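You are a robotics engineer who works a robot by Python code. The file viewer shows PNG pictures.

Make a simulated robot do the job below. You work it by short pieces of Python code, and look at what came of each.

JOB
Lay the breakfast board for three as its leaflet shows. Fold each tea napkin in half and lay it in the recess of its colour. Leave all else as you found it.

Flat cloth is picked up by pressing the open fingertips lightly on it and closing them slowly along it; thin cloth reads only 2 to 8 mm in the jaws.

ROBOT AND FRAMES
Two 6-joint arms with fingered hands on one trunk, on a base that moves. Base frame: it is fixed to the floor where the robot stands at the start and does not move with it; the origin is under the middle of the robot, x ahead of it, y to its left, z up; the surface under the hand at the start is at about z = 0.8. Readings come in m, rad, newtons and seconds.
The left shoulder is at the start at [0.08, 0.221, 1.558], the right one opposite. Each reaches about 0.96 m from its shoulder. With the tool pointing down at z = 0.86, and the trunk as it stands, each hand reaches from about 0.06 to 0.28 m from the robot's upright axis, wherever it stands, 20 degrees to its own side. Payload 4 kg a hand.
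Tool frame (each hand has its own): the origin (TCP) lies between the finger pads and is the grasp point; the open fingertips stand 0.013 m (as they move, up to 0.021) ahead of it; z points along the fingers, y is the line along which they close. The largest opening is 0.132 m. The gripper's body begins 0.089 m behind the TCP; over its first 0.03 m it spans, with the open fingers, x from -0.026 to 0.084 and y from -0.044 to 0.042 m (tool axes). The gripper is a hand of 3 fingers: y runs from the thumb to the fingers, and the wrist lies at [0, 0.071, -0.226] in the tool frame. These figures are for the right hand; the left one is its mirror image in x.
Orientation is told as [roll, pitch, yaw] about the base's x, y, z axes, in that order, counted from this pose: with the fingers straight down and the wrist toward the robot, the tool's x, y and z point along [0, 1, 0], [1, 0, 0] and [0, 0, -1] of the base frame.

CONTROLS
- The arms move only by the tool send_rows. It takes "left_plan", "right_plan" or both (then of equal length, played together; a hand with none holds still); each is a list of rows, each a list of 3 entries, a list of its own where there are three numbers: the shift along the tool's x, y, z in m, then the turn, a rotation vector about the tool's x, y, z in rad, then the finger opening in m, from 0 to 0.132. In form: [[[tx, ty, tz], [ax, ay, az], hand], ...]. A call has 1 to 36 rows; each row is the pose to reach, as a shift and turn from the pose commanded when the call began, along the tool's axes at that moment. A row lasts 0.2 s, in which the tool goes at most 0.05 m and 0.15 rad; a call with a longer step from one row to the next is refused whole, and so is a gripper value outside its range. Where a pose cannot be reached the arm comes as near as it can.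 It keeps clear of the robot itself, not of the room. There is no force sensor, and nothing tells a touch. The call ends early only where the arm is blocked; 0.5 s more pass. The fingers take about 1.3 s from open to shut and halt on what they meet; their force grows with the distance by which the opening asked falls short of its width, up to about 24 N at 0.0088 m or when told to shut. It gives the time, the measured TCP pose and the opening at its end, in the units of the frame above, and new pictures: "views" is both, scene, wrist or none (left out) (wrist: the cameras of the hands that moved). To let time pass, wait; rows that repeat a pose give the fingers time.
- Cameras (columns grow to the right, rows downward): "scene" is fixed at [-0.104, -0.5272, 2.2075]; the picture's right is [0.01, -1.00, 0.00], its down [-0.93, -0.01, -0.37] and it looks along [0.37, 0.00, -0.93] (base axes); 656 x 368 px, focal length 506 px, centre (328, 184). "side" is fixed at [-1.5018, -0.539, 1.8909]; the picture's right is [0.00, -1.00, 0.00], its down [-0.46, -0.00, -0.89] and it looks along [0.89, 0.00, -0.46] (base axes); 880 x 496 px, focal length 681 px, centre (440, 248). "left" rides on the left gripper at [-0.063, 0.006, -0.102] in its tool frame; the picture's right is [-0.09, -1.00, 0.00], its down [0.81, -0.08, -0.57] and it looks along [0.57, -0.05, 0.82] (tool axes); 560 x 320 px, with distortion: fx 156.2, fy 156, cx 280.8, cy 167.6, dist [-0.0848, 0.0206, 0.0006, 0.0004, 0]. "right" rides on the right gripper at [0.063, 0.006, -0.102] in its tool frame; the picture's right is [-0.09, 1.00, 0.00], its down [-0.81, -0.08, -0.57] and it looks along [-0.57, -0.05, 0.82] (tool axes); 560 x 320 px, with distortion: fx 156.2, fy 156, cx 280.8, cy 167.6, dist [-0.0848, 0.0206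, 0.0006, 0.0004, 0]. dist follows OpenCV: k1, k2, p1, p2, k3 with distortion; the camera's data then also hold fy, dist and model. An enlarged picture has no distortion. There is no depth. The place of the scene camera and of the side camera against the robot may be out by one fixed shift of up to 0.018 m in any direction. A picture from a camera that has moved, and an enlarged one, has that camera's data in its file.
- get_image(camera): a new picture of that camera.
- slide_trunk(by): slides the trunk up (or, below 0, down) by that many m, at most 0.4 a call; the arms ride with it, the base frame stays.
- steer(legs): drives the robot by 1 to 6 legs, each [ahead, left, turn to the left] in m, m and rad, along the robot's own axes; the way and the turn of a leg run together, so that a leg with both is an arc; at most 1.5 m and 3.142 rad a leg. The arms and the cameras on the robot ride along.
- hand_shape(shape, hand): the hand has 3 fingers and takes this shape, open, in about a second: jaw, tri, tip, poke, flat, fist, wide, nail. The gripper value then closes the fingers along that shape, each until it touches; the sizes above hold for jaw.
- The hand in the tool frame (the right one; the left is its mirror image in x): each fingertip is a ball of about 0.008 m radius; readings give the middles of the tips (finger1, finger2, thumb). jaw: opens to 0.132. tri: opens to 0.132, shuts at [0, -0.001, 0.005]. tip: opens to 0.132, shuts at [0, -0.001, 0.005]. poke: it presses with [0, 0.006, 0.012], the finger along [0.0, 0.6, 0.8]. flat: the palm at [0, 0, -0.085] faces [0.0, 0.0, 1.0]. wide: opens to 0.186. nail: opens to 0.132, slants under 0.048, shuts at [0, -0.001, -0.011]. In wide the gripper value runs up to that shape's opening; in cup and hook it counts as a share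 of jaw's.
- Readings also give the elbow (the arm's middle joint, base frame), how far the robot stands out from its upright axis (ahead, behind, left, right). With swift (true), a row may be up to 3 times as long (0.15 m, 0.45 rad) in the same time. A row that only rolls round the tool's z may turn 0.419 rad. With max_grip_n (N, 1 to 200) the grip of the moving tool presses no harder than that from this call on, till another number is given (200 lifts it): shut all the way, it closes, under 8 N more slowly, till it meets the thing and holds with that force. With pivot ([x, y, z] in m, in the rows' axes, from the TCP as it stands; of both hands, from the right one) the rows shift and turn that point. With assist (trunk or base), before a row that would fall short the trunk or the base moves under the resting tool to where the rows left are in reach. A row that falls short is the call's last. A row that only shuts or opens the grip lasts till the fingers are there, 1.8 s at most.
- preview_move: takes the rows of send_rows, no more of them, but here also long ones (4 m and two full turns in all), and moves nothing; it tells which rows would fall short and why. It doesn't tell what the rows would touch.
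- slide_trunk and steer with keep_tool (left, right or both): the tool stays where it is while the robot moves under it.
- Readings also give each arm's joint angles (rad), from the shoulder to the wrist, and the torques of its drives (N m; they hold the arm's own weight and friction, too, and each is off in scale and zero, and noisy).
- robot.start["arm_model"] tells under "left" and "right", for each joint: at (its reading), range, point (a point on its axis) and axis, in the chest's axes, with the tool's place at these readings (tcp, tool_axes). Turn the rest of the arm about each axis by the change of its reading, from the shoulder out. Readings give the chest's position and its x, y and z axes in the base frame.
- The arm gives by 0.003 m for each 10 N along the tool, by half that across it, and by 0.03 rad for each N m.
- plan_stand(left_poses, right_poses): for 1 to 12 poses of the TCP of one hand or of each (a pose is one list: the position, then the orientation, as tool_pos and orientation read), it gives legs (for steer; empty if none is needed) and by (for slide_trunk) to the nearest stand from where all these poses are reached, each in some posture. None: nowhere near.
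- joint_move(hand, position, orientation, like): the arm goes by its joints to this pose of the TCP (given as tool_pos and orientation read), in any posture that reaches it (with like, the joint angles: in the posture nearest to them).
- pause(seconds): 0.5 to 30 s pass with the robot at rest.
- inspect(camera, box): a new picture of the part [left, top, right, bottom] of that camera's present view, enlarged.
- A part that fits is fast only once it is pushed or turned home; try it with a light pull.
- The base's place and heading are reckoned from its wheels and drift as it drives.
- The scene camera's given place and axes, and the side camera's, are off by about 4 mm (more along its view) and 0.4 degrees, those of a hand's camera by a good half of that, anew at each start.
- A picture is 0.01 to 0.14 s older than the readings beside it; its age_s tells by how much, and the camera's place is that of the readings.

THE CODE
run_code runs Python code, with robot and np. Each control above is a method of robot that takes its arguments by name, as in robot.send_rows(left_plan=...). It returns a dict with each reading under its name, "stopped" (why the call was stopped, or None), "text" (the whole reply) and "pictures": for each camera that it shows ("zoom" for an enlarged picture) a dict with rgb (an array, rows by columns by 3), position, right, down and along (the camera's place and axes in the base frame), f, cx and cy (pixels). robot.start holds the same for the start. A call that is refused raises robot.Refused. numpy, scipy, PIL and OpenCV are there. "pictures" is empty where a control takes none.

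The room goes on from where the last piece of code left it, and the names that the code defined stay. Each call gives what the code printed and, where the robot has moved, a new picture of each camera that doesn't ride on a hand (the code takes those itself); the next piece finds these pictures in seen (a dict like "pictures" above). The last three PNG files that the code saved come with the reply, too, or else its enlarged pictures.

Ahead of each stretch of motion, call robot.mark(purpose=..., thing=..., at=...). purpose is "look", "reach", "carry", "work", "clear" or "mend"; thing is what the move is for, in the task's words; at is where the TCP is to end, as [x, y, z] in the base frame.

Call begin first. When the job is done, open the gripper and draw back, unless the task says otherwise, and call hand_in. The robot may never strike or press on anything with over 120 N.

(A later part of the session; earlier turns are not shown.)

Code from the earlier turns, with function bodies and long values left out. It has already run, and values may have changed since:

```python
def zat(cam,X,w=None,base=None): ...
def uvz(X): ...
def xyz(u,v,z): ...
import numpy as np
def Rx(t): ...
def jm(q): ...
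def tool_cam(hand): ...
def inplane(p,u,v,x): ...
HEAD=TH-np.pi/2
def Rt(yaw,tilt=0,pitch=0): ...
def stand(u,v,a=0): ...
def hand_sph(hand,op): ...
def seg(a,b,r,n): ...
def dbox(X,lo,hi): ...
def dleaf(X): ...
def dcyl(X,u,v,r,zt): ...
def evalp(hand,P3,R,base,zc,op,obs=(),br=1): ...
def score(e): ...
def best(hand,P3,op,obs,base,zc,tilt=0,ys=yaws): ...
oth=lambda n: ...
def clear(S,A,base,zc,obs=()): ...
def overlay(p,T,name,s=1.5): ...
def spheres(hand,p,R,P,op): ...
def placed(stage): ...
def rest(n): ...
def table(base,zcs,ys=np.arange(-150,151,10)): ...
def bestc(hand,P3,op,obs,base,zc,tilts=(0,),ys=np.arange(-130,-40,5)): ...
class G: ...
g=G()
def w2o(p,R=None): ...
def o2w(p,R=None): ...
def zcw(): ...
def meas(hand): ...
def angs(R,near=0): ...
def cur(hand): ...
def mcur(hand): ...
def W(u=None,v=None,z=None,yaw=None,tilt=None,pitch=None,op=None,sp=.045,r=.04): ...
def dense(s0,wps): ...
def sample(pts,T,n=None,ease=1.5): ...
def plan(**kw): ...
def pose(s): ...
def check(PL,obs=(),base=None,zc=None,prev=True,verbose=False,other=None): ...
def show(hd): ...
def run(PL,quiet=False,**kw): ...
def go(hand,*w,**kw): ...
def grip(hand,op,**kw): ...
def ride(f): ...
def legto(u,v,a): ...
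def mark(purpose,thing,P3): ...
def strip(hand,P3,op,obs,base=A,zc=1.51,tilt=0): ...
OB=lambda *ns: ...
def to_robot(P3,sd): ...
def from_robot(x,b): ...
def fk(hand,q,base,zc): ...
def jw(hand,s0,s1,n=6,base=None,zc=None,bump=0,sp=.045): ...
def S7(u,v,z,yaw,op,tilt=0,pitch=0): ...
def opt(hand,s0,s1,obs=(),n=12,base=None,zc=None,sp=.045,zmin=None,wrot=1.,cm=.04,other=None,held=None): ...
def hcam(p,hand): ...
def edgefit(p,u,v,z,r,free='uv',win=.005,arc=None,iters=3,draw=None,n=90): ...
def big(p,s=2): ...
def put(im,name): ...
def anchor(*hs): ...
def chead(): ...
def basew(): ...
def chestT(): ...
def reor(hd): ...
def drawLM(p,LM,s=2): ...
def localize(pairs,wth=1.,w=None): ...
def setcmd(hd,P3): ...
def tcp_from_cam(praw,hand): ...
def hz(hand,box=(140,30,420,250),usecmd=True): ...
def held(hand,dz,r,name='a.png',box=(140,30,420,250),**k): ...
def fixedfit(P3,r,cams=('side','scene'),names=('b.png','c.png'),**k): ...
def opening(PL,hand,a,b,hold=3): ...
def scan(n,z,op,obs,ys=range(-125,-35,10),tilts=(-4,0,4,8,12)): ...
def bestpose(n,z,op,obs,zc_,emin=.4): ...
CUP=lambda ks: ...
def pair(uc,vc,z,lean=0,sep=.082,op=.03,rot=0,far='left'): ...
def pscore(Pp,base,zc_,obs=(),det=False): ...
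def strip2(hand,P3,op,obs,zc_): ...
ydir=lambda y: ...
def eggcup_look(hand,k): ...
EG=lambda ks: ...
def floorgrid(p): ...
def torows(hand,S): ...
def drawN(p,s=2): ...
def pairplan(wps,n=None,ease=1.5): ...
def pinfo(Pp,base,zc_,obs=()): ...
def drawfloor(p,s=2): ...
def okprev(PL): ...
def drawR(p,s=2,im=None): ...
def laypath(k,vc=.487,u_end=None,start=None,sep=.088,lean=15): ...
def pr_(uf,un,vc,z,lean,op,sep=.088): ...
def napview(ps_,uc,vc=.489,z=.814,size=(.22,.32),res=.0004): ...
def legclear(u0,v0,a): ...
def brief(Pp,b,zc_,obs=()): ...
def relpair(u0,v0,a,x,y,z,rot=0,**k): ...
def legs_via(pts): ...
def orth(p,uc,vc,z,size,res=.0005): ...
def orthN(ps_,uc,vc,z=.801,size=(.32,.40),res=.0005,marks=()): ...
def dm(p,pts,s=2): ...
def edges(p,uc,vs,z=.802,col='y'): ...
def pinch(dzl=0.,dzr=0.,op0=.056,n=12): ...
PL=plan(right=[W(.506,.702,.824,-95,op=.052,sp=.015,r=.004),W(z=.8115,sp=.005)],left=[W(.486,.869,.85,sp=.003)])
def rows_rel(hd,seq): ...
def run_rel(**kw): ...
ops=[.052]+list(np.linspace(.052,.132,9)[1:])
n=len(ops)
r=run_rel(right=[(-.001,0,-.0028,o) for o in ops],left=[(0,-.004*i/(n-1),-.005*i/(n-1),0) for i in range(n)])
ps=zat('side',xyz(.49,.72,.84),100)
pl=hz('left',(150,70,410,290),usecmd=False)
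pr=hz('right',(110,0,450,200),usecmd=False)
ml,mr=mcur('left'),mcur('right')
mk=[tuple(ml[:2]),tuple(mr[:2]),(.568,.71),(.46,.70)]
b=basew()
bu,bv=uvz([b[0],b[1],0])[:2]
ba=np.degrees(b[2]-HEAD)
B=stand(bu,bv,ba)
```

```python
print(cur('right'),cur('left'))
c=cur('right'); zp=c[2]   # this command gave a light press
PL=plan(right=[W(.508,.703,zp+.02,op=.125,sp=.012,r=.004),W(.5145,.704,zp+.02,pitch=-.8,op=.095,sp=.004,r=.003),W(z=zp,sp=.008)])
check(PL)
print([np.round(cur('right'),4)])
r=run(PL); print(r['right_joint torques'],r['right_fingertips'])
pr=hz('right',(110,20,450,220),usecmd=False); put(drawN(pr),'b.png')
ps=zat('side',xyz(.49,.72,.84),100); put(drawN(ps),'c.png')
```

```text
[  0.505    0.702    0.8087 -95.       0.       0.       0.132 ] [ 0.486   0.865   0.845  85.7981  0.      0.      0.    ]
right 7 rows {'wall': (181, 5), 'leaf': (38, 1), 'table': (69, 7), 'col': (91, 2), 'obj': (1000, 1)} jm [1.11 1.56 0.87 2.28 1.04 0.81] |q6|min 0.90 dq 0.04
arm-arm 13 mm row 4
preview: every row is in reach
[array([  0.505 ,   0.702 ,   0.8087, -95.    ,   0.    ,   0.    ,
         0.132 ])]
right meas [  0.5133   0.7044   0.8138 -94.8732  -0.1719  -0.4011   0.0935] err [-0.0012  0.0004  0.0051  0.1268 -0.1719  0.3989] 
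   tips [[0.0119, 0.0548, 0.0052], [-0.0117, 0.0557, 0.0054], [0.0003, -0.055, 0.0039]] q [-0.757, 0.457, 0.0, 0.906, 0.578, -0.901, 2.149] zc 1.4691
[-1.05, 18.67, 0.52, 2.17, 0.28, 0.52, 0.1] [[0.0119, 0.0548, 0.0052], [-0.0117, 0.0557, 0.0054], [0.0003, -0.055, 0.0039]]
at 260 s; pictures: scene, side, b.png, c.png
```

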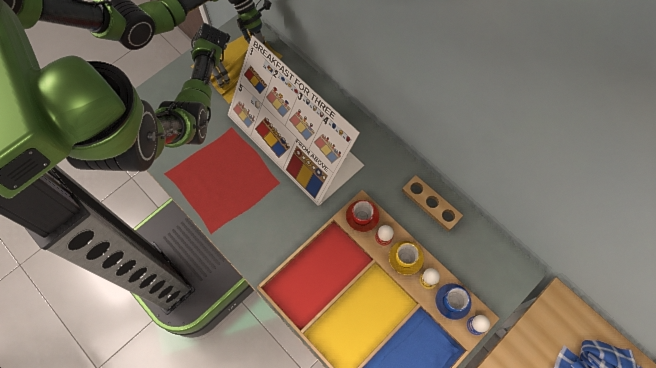

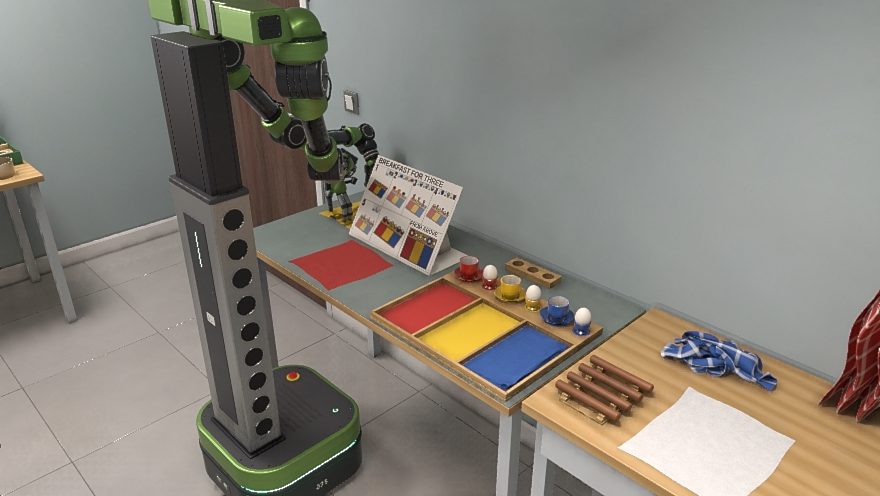

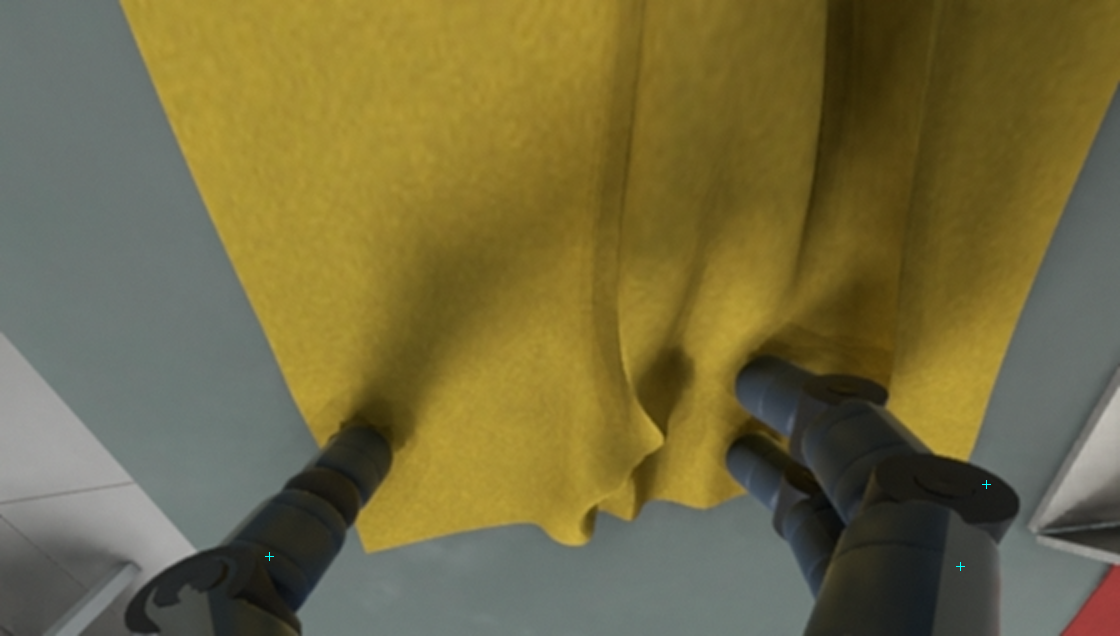

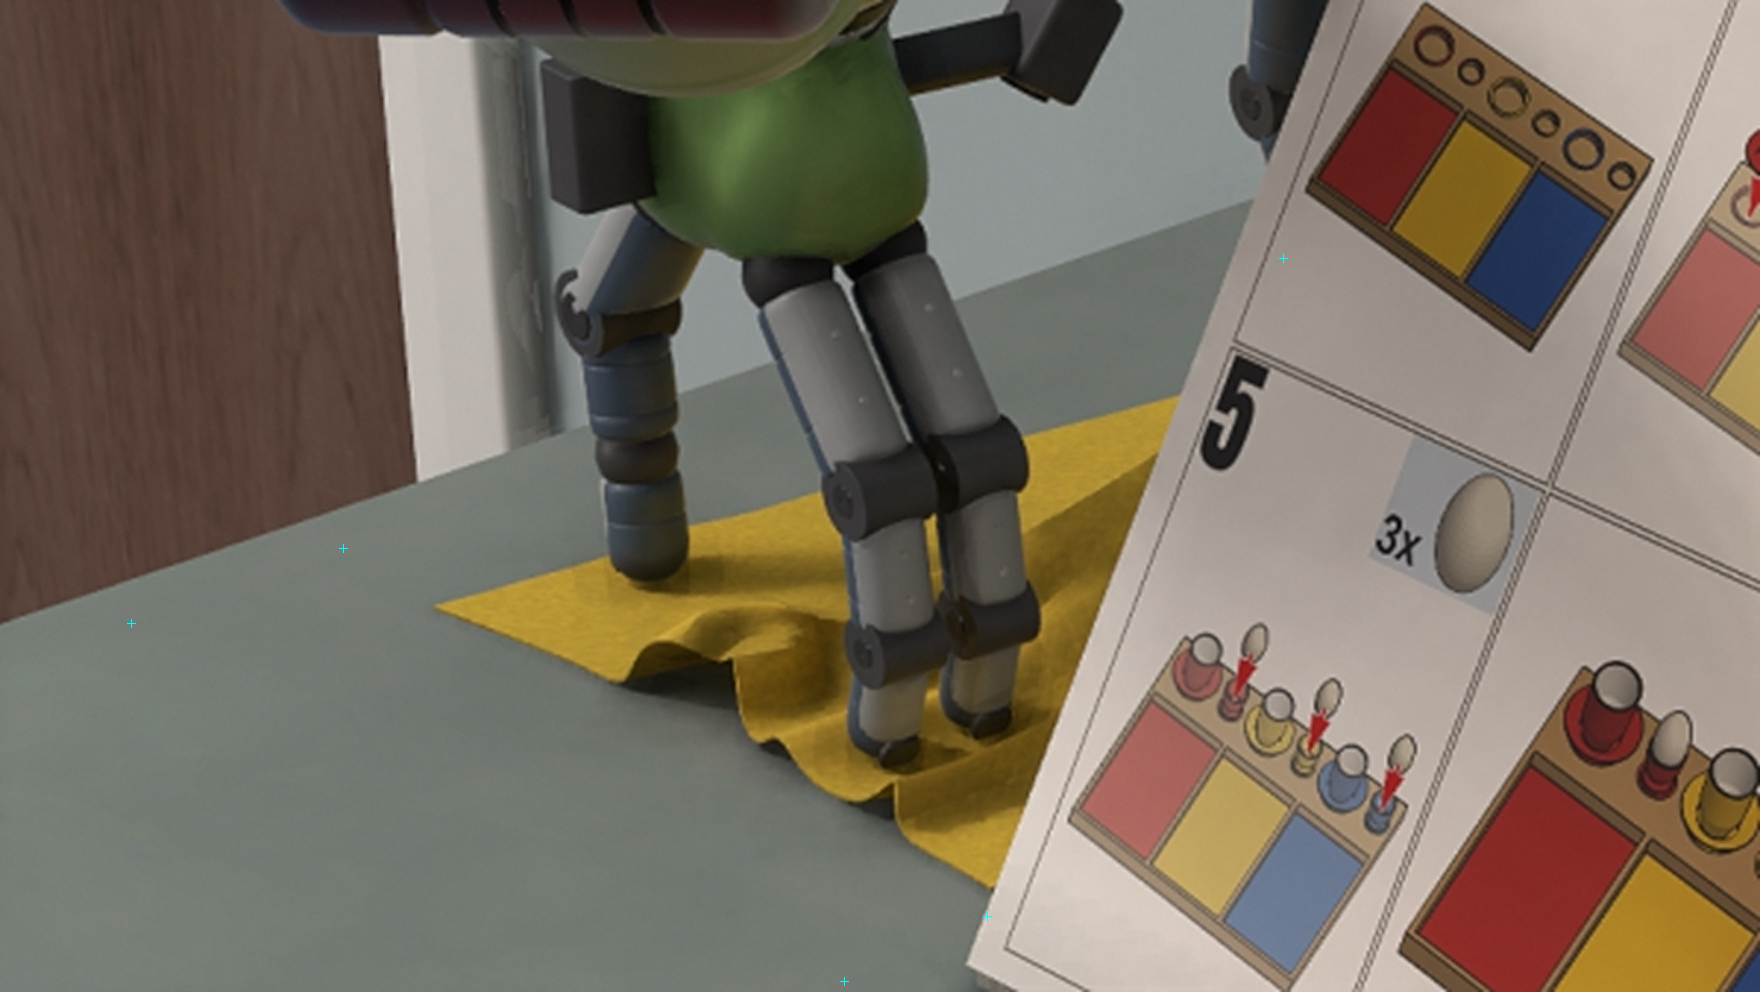

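```python
n=5
r=run_rel(right=[(.0185*i/n,.002*i/n,-.0005*i/n,.095+.037*i/n) for i in range(1,n+1)],left=[(.014*i/n,0,0,0) for i in range(1,n+1)])
pl=hz('left',(170,90,390,290),usecmd=False); put(drawN(pl),'a.png')
pr=hz('right',(110,20,450,220),usecmd=False); put(drawN(pr),'b.png')
ps=zat('side',xyz(.49,.72,.84),100); put(drawN(ps),'c.png')
edges(pr,.49,[.77,.76,.75,.74,.73,.72,.71,.70,.69,.68])
```

```text
right [  0.5356   0.7066   0.8116 -94.872    0.      -0.8021   0.1313] [0.99, 18.68, 0.68, 3.58, -0.42, -0.42, -0.02]
left [ 0.4988  0.8651  0.8437 85.1512 -0.2292 -0.0573  0.0079] [0.27, 19.39, -0.49, 6.37, 0.45, -0.16, -0.12]
  v 0.770 left 0.5965 right 0.4155 mid 0.5060 w 0.1810
  v 0.760 left 0.5975 right 0.4105 mid 0.5040 w 0.1870
  v 0.750 left 0.5985 right 0.4060 mid 0.5022 w 0.1925
  v 0.740 left 0.5995 right 0.4010 mid 0.5003 w 0.1985
  v 0.730 left 0.6005 right 0.3965 mid 0.4985 w 0.2040
  v 0.720 left 0.5970 right 0.3930 mid 0.4950 w 0.2040
  v 0.710 left 0.6015 right 0.3925 mid 0.4970 w 0.2090
  v 0.700 left 0.6050 right 0.3920 mid 0.4985 w 0.2130
  v 0.690 left 0.6080 right 0.3905 mid 0.4992 w 0.2175
  v 0.680 left 0.6100 right 0.3895 mid 0.4997 w 0.2205
at 266 s; pictures: scene, side, a.png, b.png, c.png
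```

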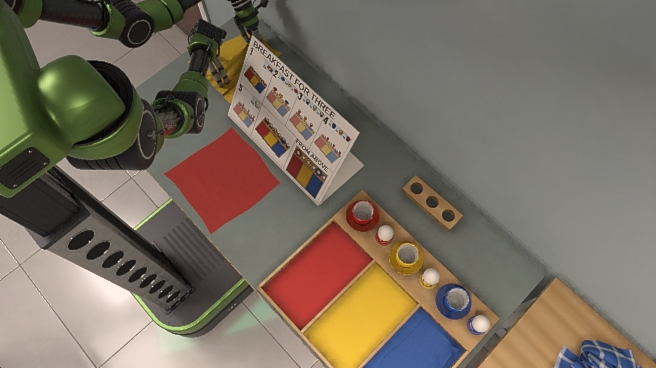

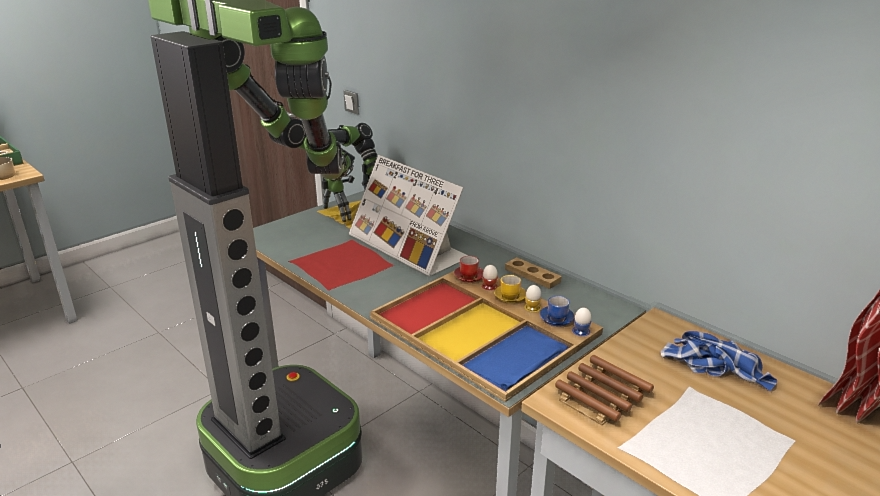

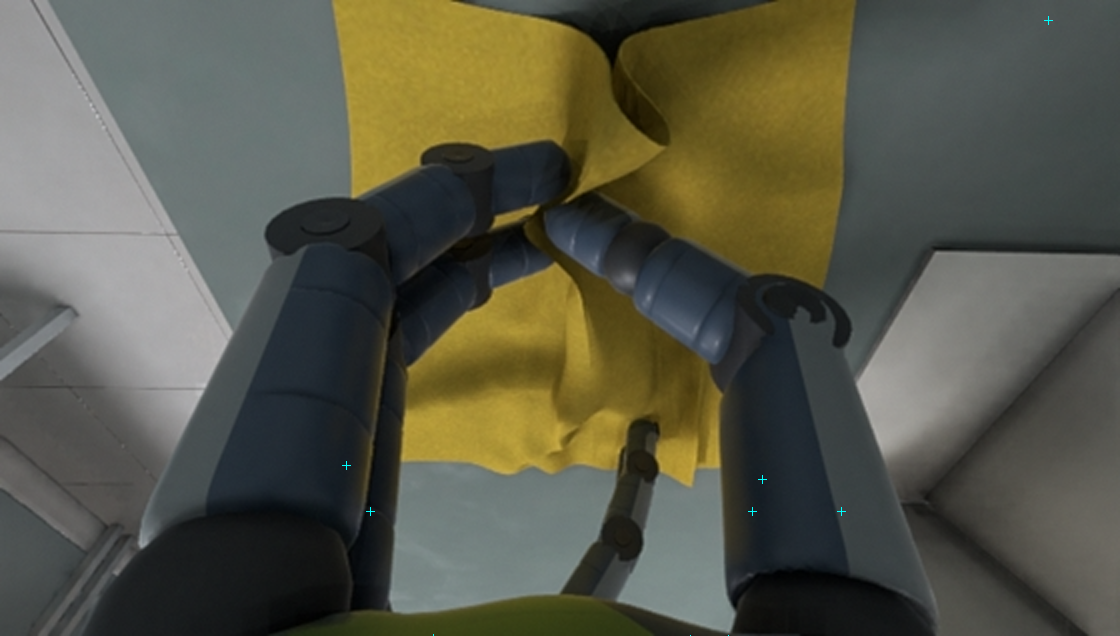

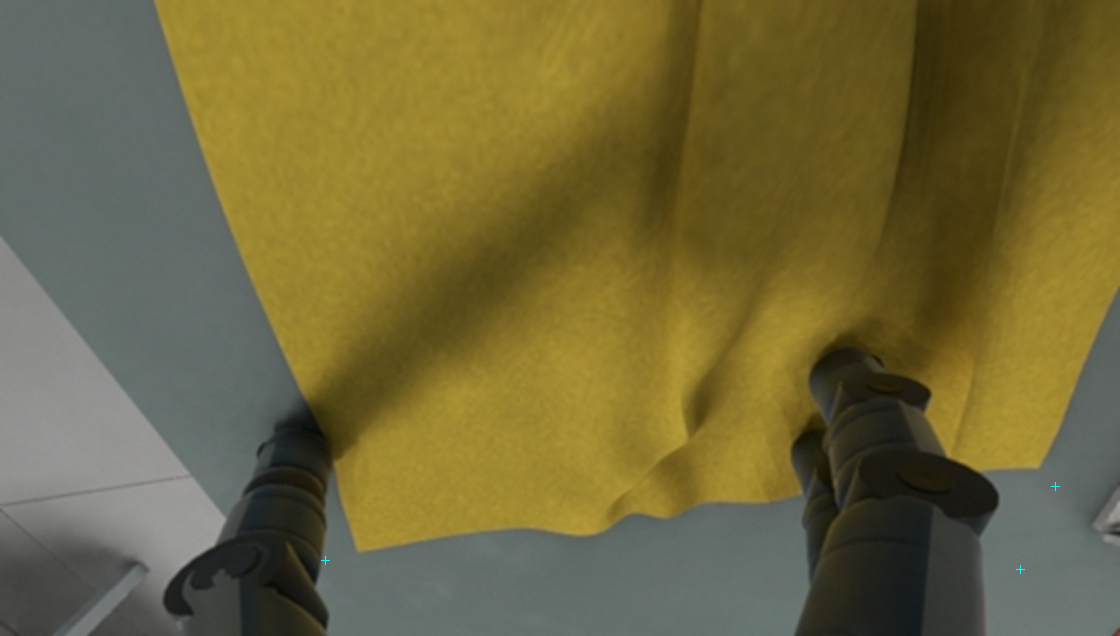

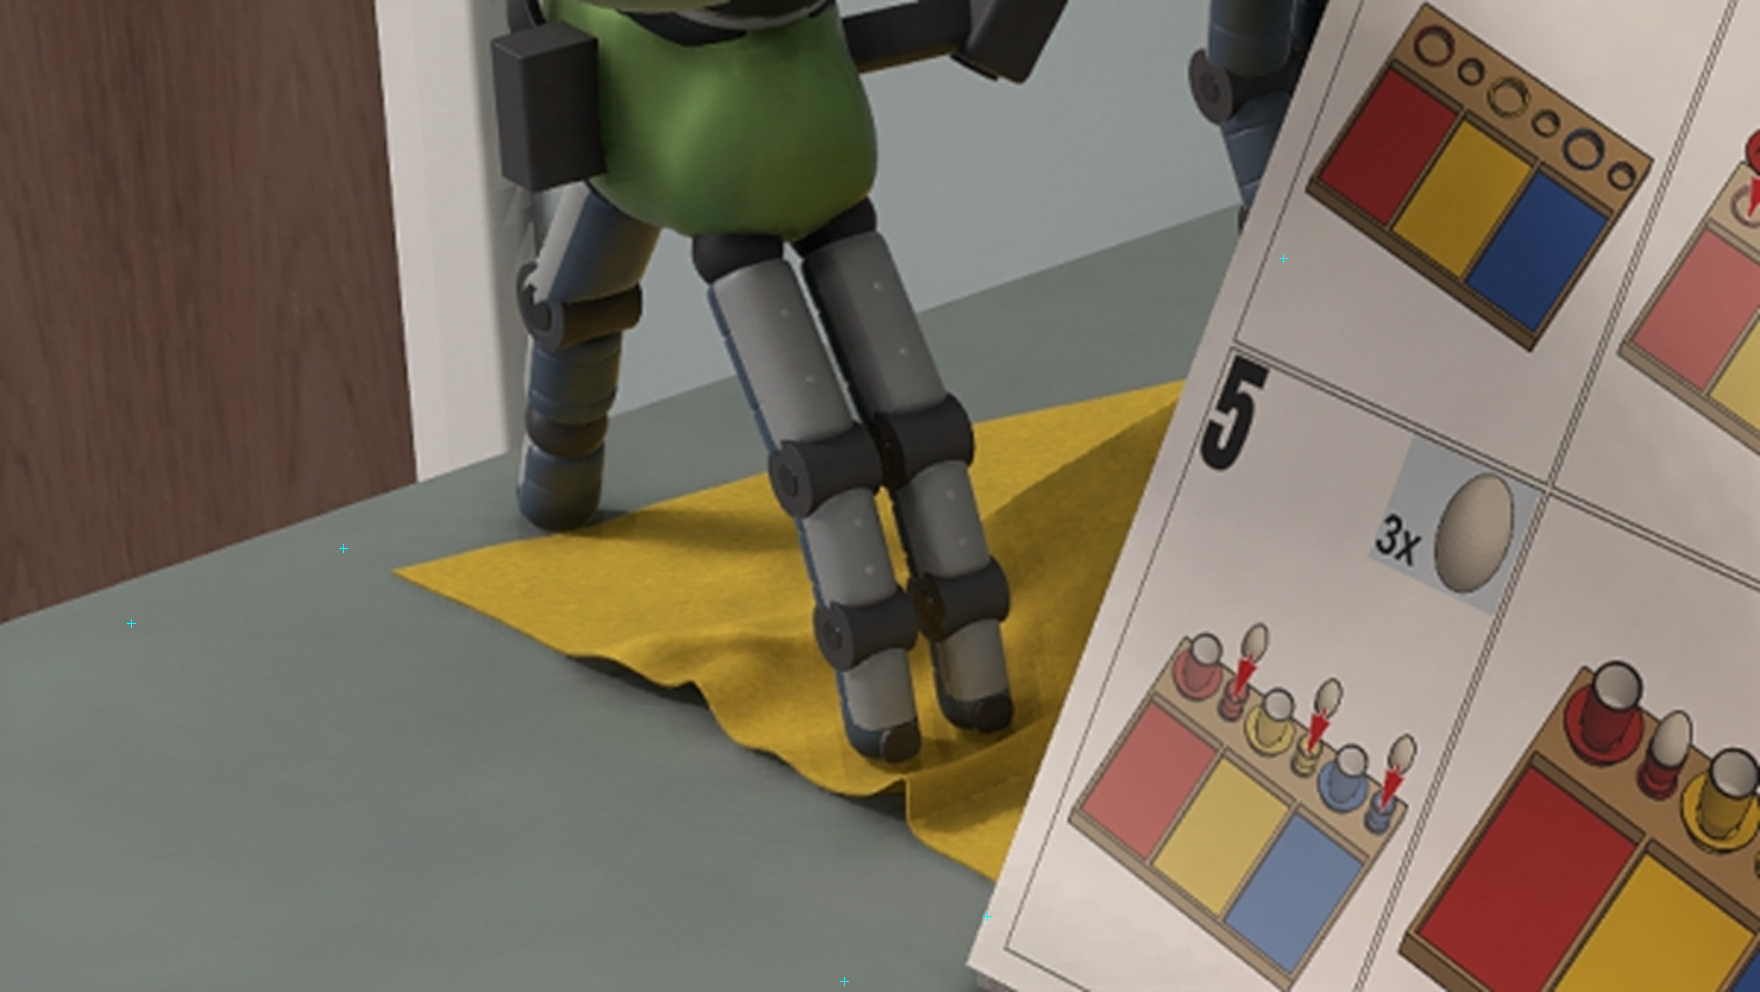

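```python
print(cur('right'),cur('left'))
PL=plan(right=[W(.53,.705,zp+.026,op=.115,sp=.013,r=.006),W(.4865,.700,zp+.026,-97,pitch=-.6,op=.048,sp=.009,r=.004),W(z=zp+.0012,sp=.009)],left=[W(.49,.866,.847,sp=.002)])
check(PL)
mark('reach','yellow tea napkin',(.4865,.70,.811))
r=run(PL); print(r['right_joint torques'],r['right_fingertips'])
pr=hz('right',(110,20,450,220),usecmd=False); put(drawN(pr),'b.png')
pl=hz('left',(170,90,390,290),usecmd=False); put(drawN(pl),'a.png')
ps=zat('side',xyz(.49,.72,.84),100); put(drawN(ps),'c.png')
edges(pr,.49,[.74,.73,.72,.71,.70,.69,.68])
```

```text
[  0.533    0.706    0.8082 -95.       0.      -0.8      0.132 ] [ 0.5     0.865   0.845  85.7981  0.      0.      0.    ]
left 11 rows {'wall': (18, 11), 'leaf': (135, 11), 'table': (100, 1), 'col': (178, 11), 'obj': (1000, 1)} jm [1.79 1.63 0.84 2.17 0.46 1.63] |q6|min 1.54 dq 0.00
right 11 rows {'wall': (179, 1), 'leaf': (27, 11), 'table': (70, 11), 'col': (85, 8), 'obj': (1000, 1)} jm [1.09 1.5  0.79 2.29 1.   0.76] |q6|min 0.87 dq 0.07
arm-arm 5 mm row 3
preview: every row is in reach
right meas [  0.4872   0.7004   0.8149 -96.5344  -0.1719  -0.2865   0.0479] err [ 0.0007  0.0004  0.005   0.4656 -0.1719  0.3135] 
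   tips [[0.0117, 0.0322, 0.0057], [-0.0122, 0.0325, 0.0054], [-0.0003, -0.0317, 0.0042]] q [-0.724, 0.374, 0.0, 1.04, 0.56, -0.941, 2.182] zc 1.4684
left meas [ 0.4897  0.867   0.846  85.1507 -0.2292 -0.1719  0.0079] err [-0.0003  0.001  -0.001  -0.6474 -0.2292 -0.1719] 
   tips [[-0.0124, 0.0061, 0.0021], [0.0117, 0.0086, 0.0034], [-0.0003, -0.0037, -0.0007]] q [0.065, 0.536, 0.0, 0.874, 0.689, -1.536, 1.353] zc 1.4684
[0.29, 15.99, 0.94, 3.11, -0.63, 0.7, -0.23] [[0.0117, 0.0322, 0.0057], [-0.0122, 0.0325, 0.0054], [-0.0003, -0.0317, 0.0042]]
  v 0.740 left 0.5550 right 0.3930 mid 0.4740 w 0.1620
  v 0.730 left 0.5540 right 0.3930 mid 0.4735 w 0.1610
  v 0.720 left 0.5540 right 0.3930 mid 0.4735 w 0.1610
  v 0.710 left 0.5500 right 0.3925 mid 0.4713 w 0.1575
  v 0.700 left 0.5475 right 0.3915 mid 0.4695 w 0.1560
  v 0.690 left 0.5175 right 0.3905 mid 0.4540 w 0.1270
  v 0.680 left 0.5250 right 0.3895 mid 0.4572 w 0.1355
at 273 s; pictures: scene, side, b.png, a.png, c.png
```

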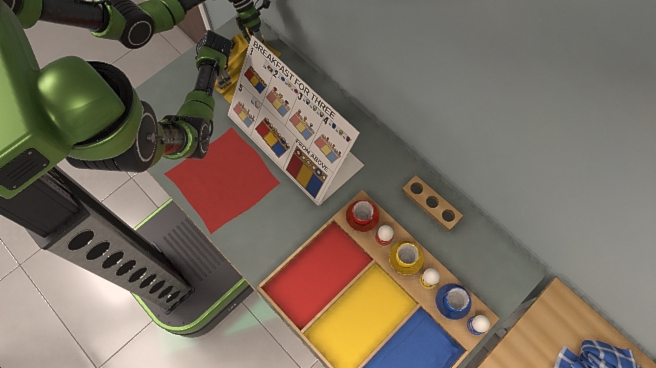

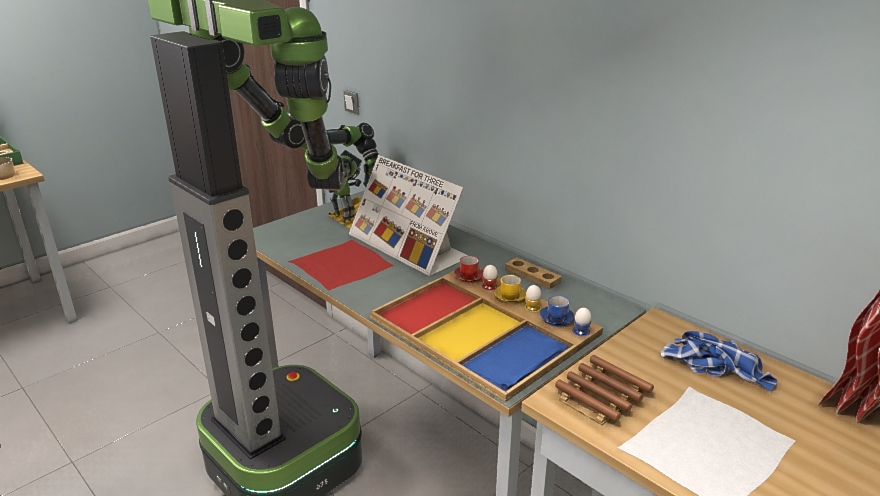

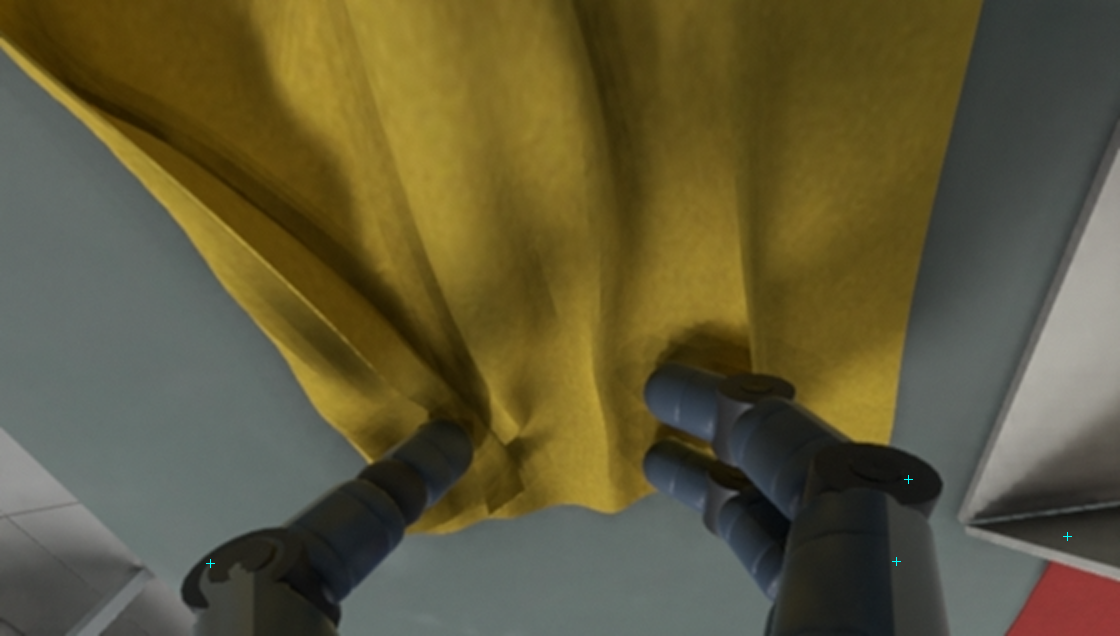

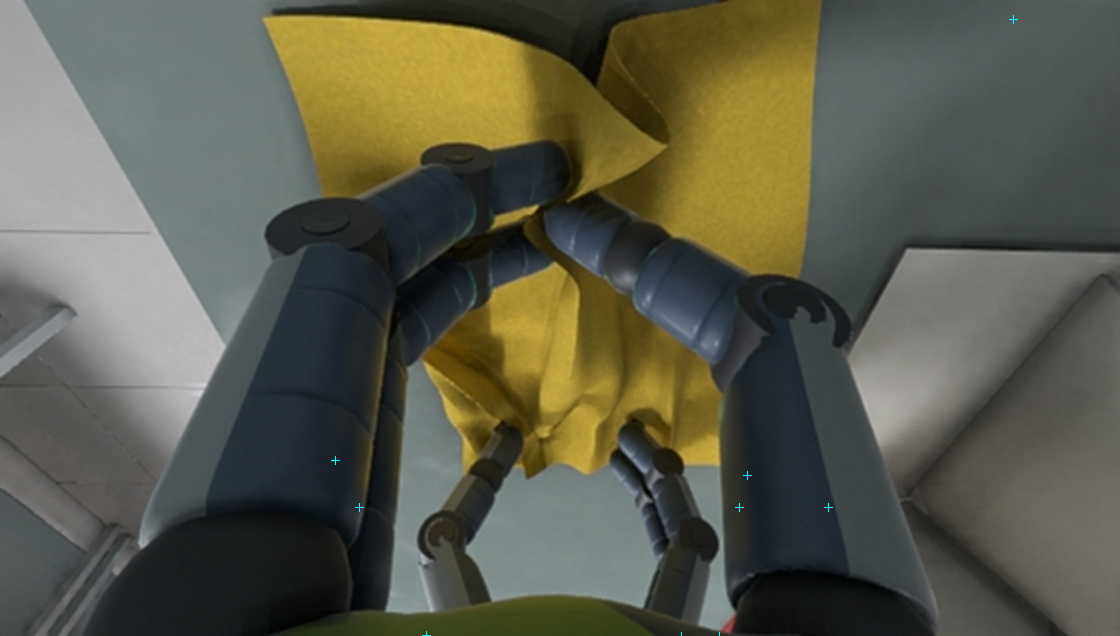

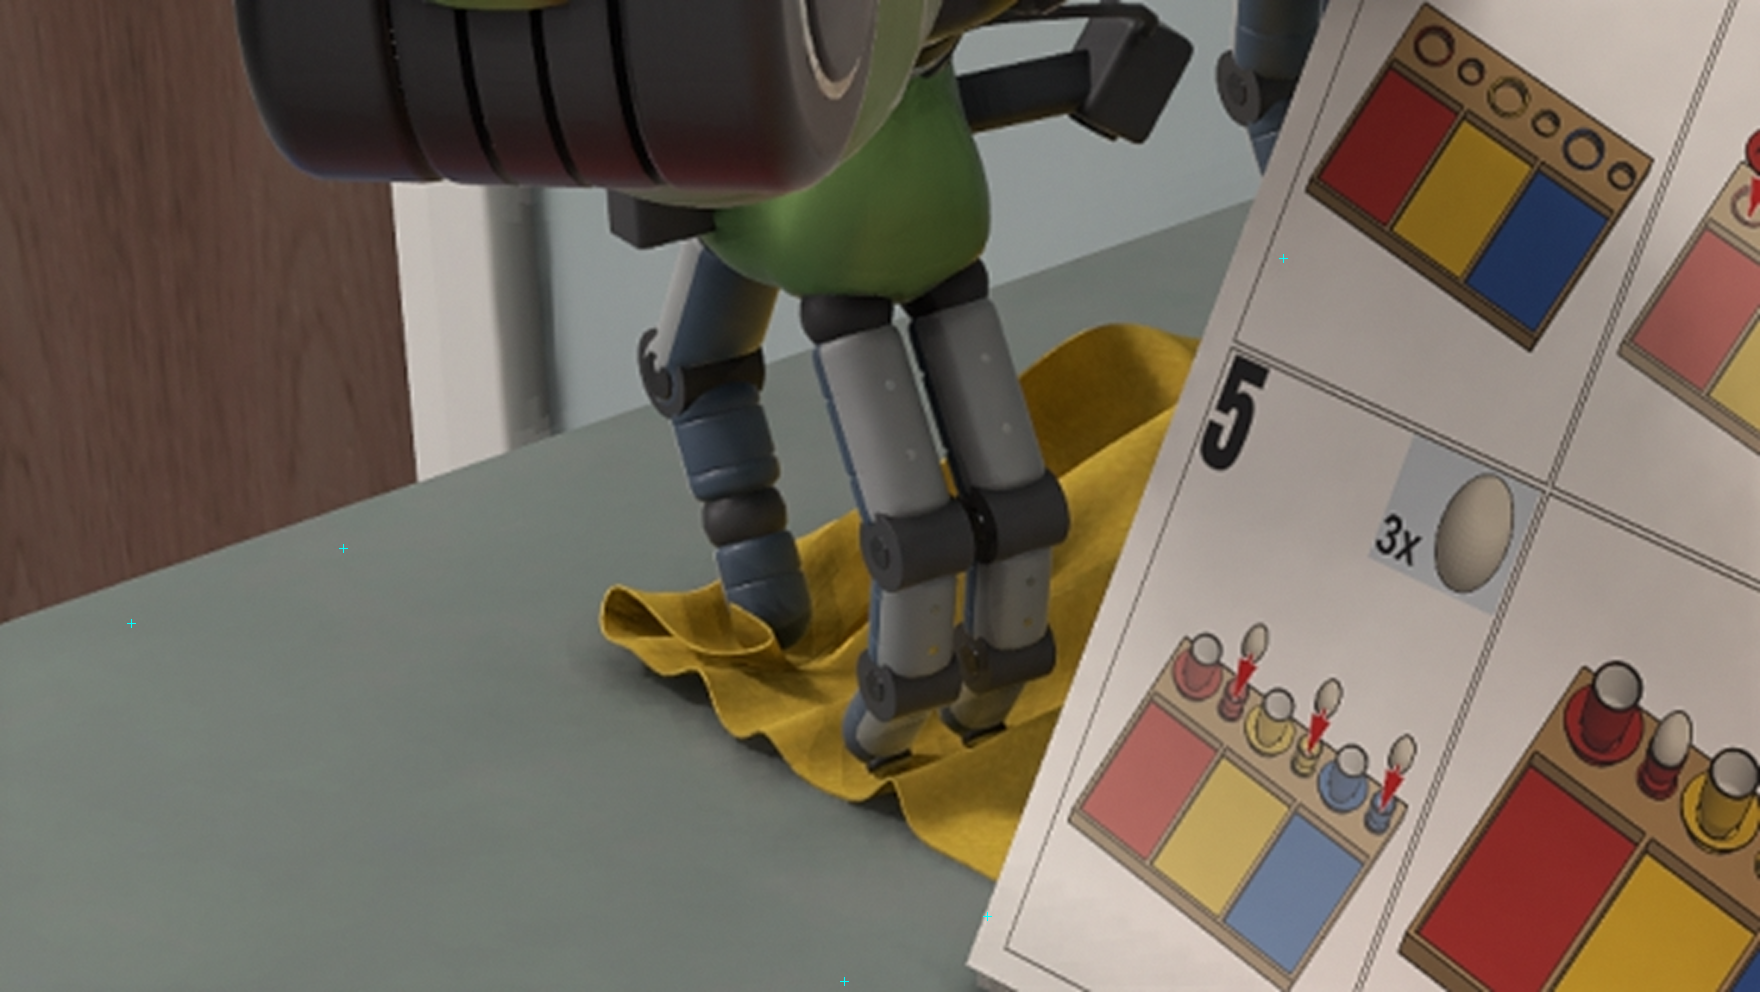

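```python
pr=hz('right',(195,120,290,190),usecmd=False); put(big(pr,2),'a.png')
pl=hz('left',(235,190,305,255),usecmd=False); put(big(pl,2),'b.png')
ps=zat('side',xyz(.52,.70,.81),45); put(big(ps,1),'c.png')
print(r['right_fingertips'])
```

```text
[[0.0117, 0.0322, 0.0057], [-0.0122, 0.0325, 0.0054], [-0.0003, -0.0317, 0.0042]]
at 273 s; pictures: a.png, b.png, c.png
```

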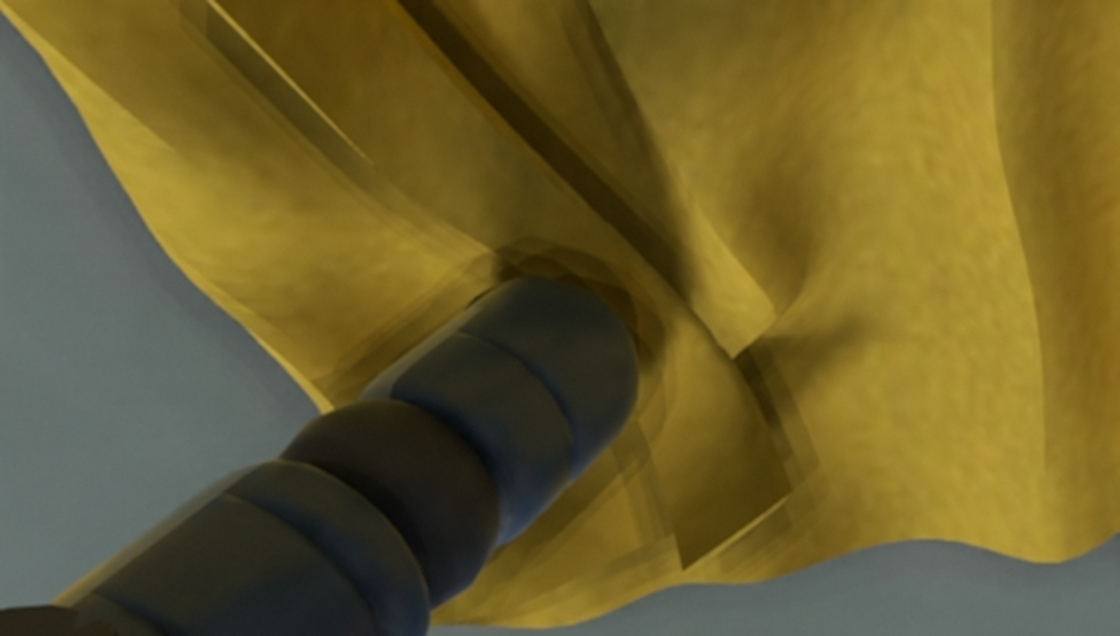

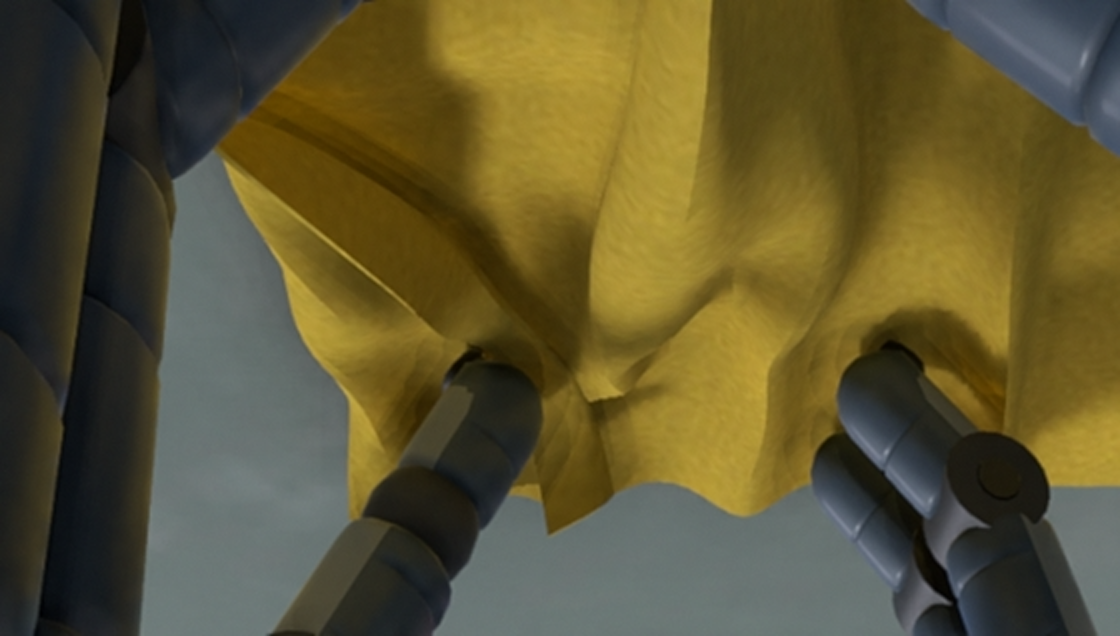

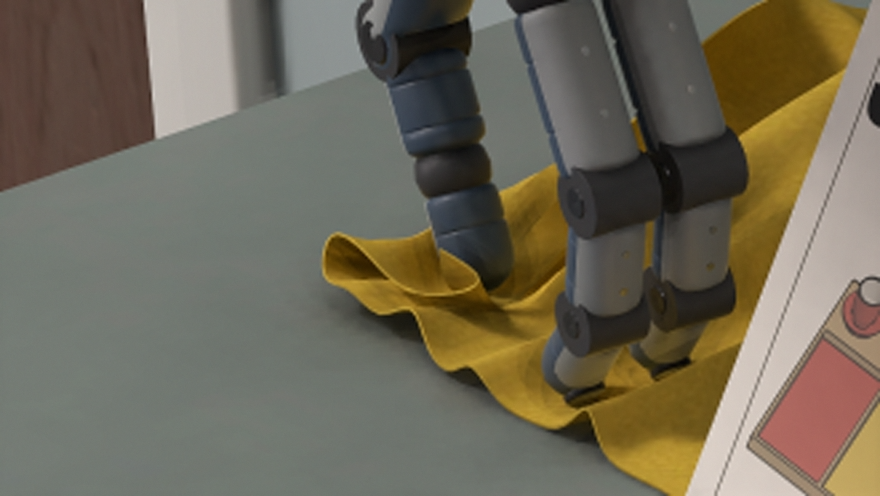

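```python
mark('mend','yellow tea napkin',(.53,.705,.811))
n=7
r=run_rel(right=[(.044*i/n,.0055*i/n,-.0012*i/n,.048+.084*i/n) for i in range(1,n+1)],left=[(.01*i/n,-.001*i/n,-.002*i/n,0) for i in range(1,n+1)])
pl=hz('left',(170,90,390,290),usecmd=False); put(drawN(pl),'a.png')
pr=hz('right',(110,20,450,220),usecmd=False); put(drawN(pr),'b.png')
ps=zat('side',xyz(.52,.72,.83),100); put(drawN(ps),'c.png')
edges(pr,.49,[.77,.76,.75,.74,.73,.72,.71,.70,.69,.68])
```

```text
right [  0.53     0.7071   0.8117 -96.7643  -0.2292  -0.4011   0.1317] [-1.21, 24.19, 0.88, 5.03, 0.43, 0.7, 0.09]
left [ 0.4996  0.8658  0.8438 85.1512 -0.2292 -0.0573  0.0079] [-0.1, 18.98, -0.58, 6.77, 0.44, -0.27, -0.01]
  v 0.770 left 0.5745 right 0.4115 mid 0.4930 w 0.1630
  v 0.760 left 0.5700 right 0.4070 mid 0.4885 w 0.1630
  v 0.750 left 0.5660 right 0.4030 mid 0.4845 w 0.1630
  v 0.740 left 0.5645 right 0.3985 mid 0.4815 w 0.1660
  v 0.730 left 0.5650 right 0.3940 mid 0.4795 w 0.1710
  v 0.720 left 0.5655 right 0.3925 mid 0.4790 w 0.1730
  v 0.710 left 0.5670 right 0.3920 mid 0.4795 w 0.1750
  v 0.700 left 0.5680 right 0.3915 mid 0.4797 w 0.1765
  v 0.690 left 0.5685 right 0.3905 mid 0.4795 w 0.1780
  v 0.680 left 0.5690 right 0.3895 mid 0.4792 w 0.1795
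at 278 s; pictures: scene, side, a.png, b.png, c.png
```

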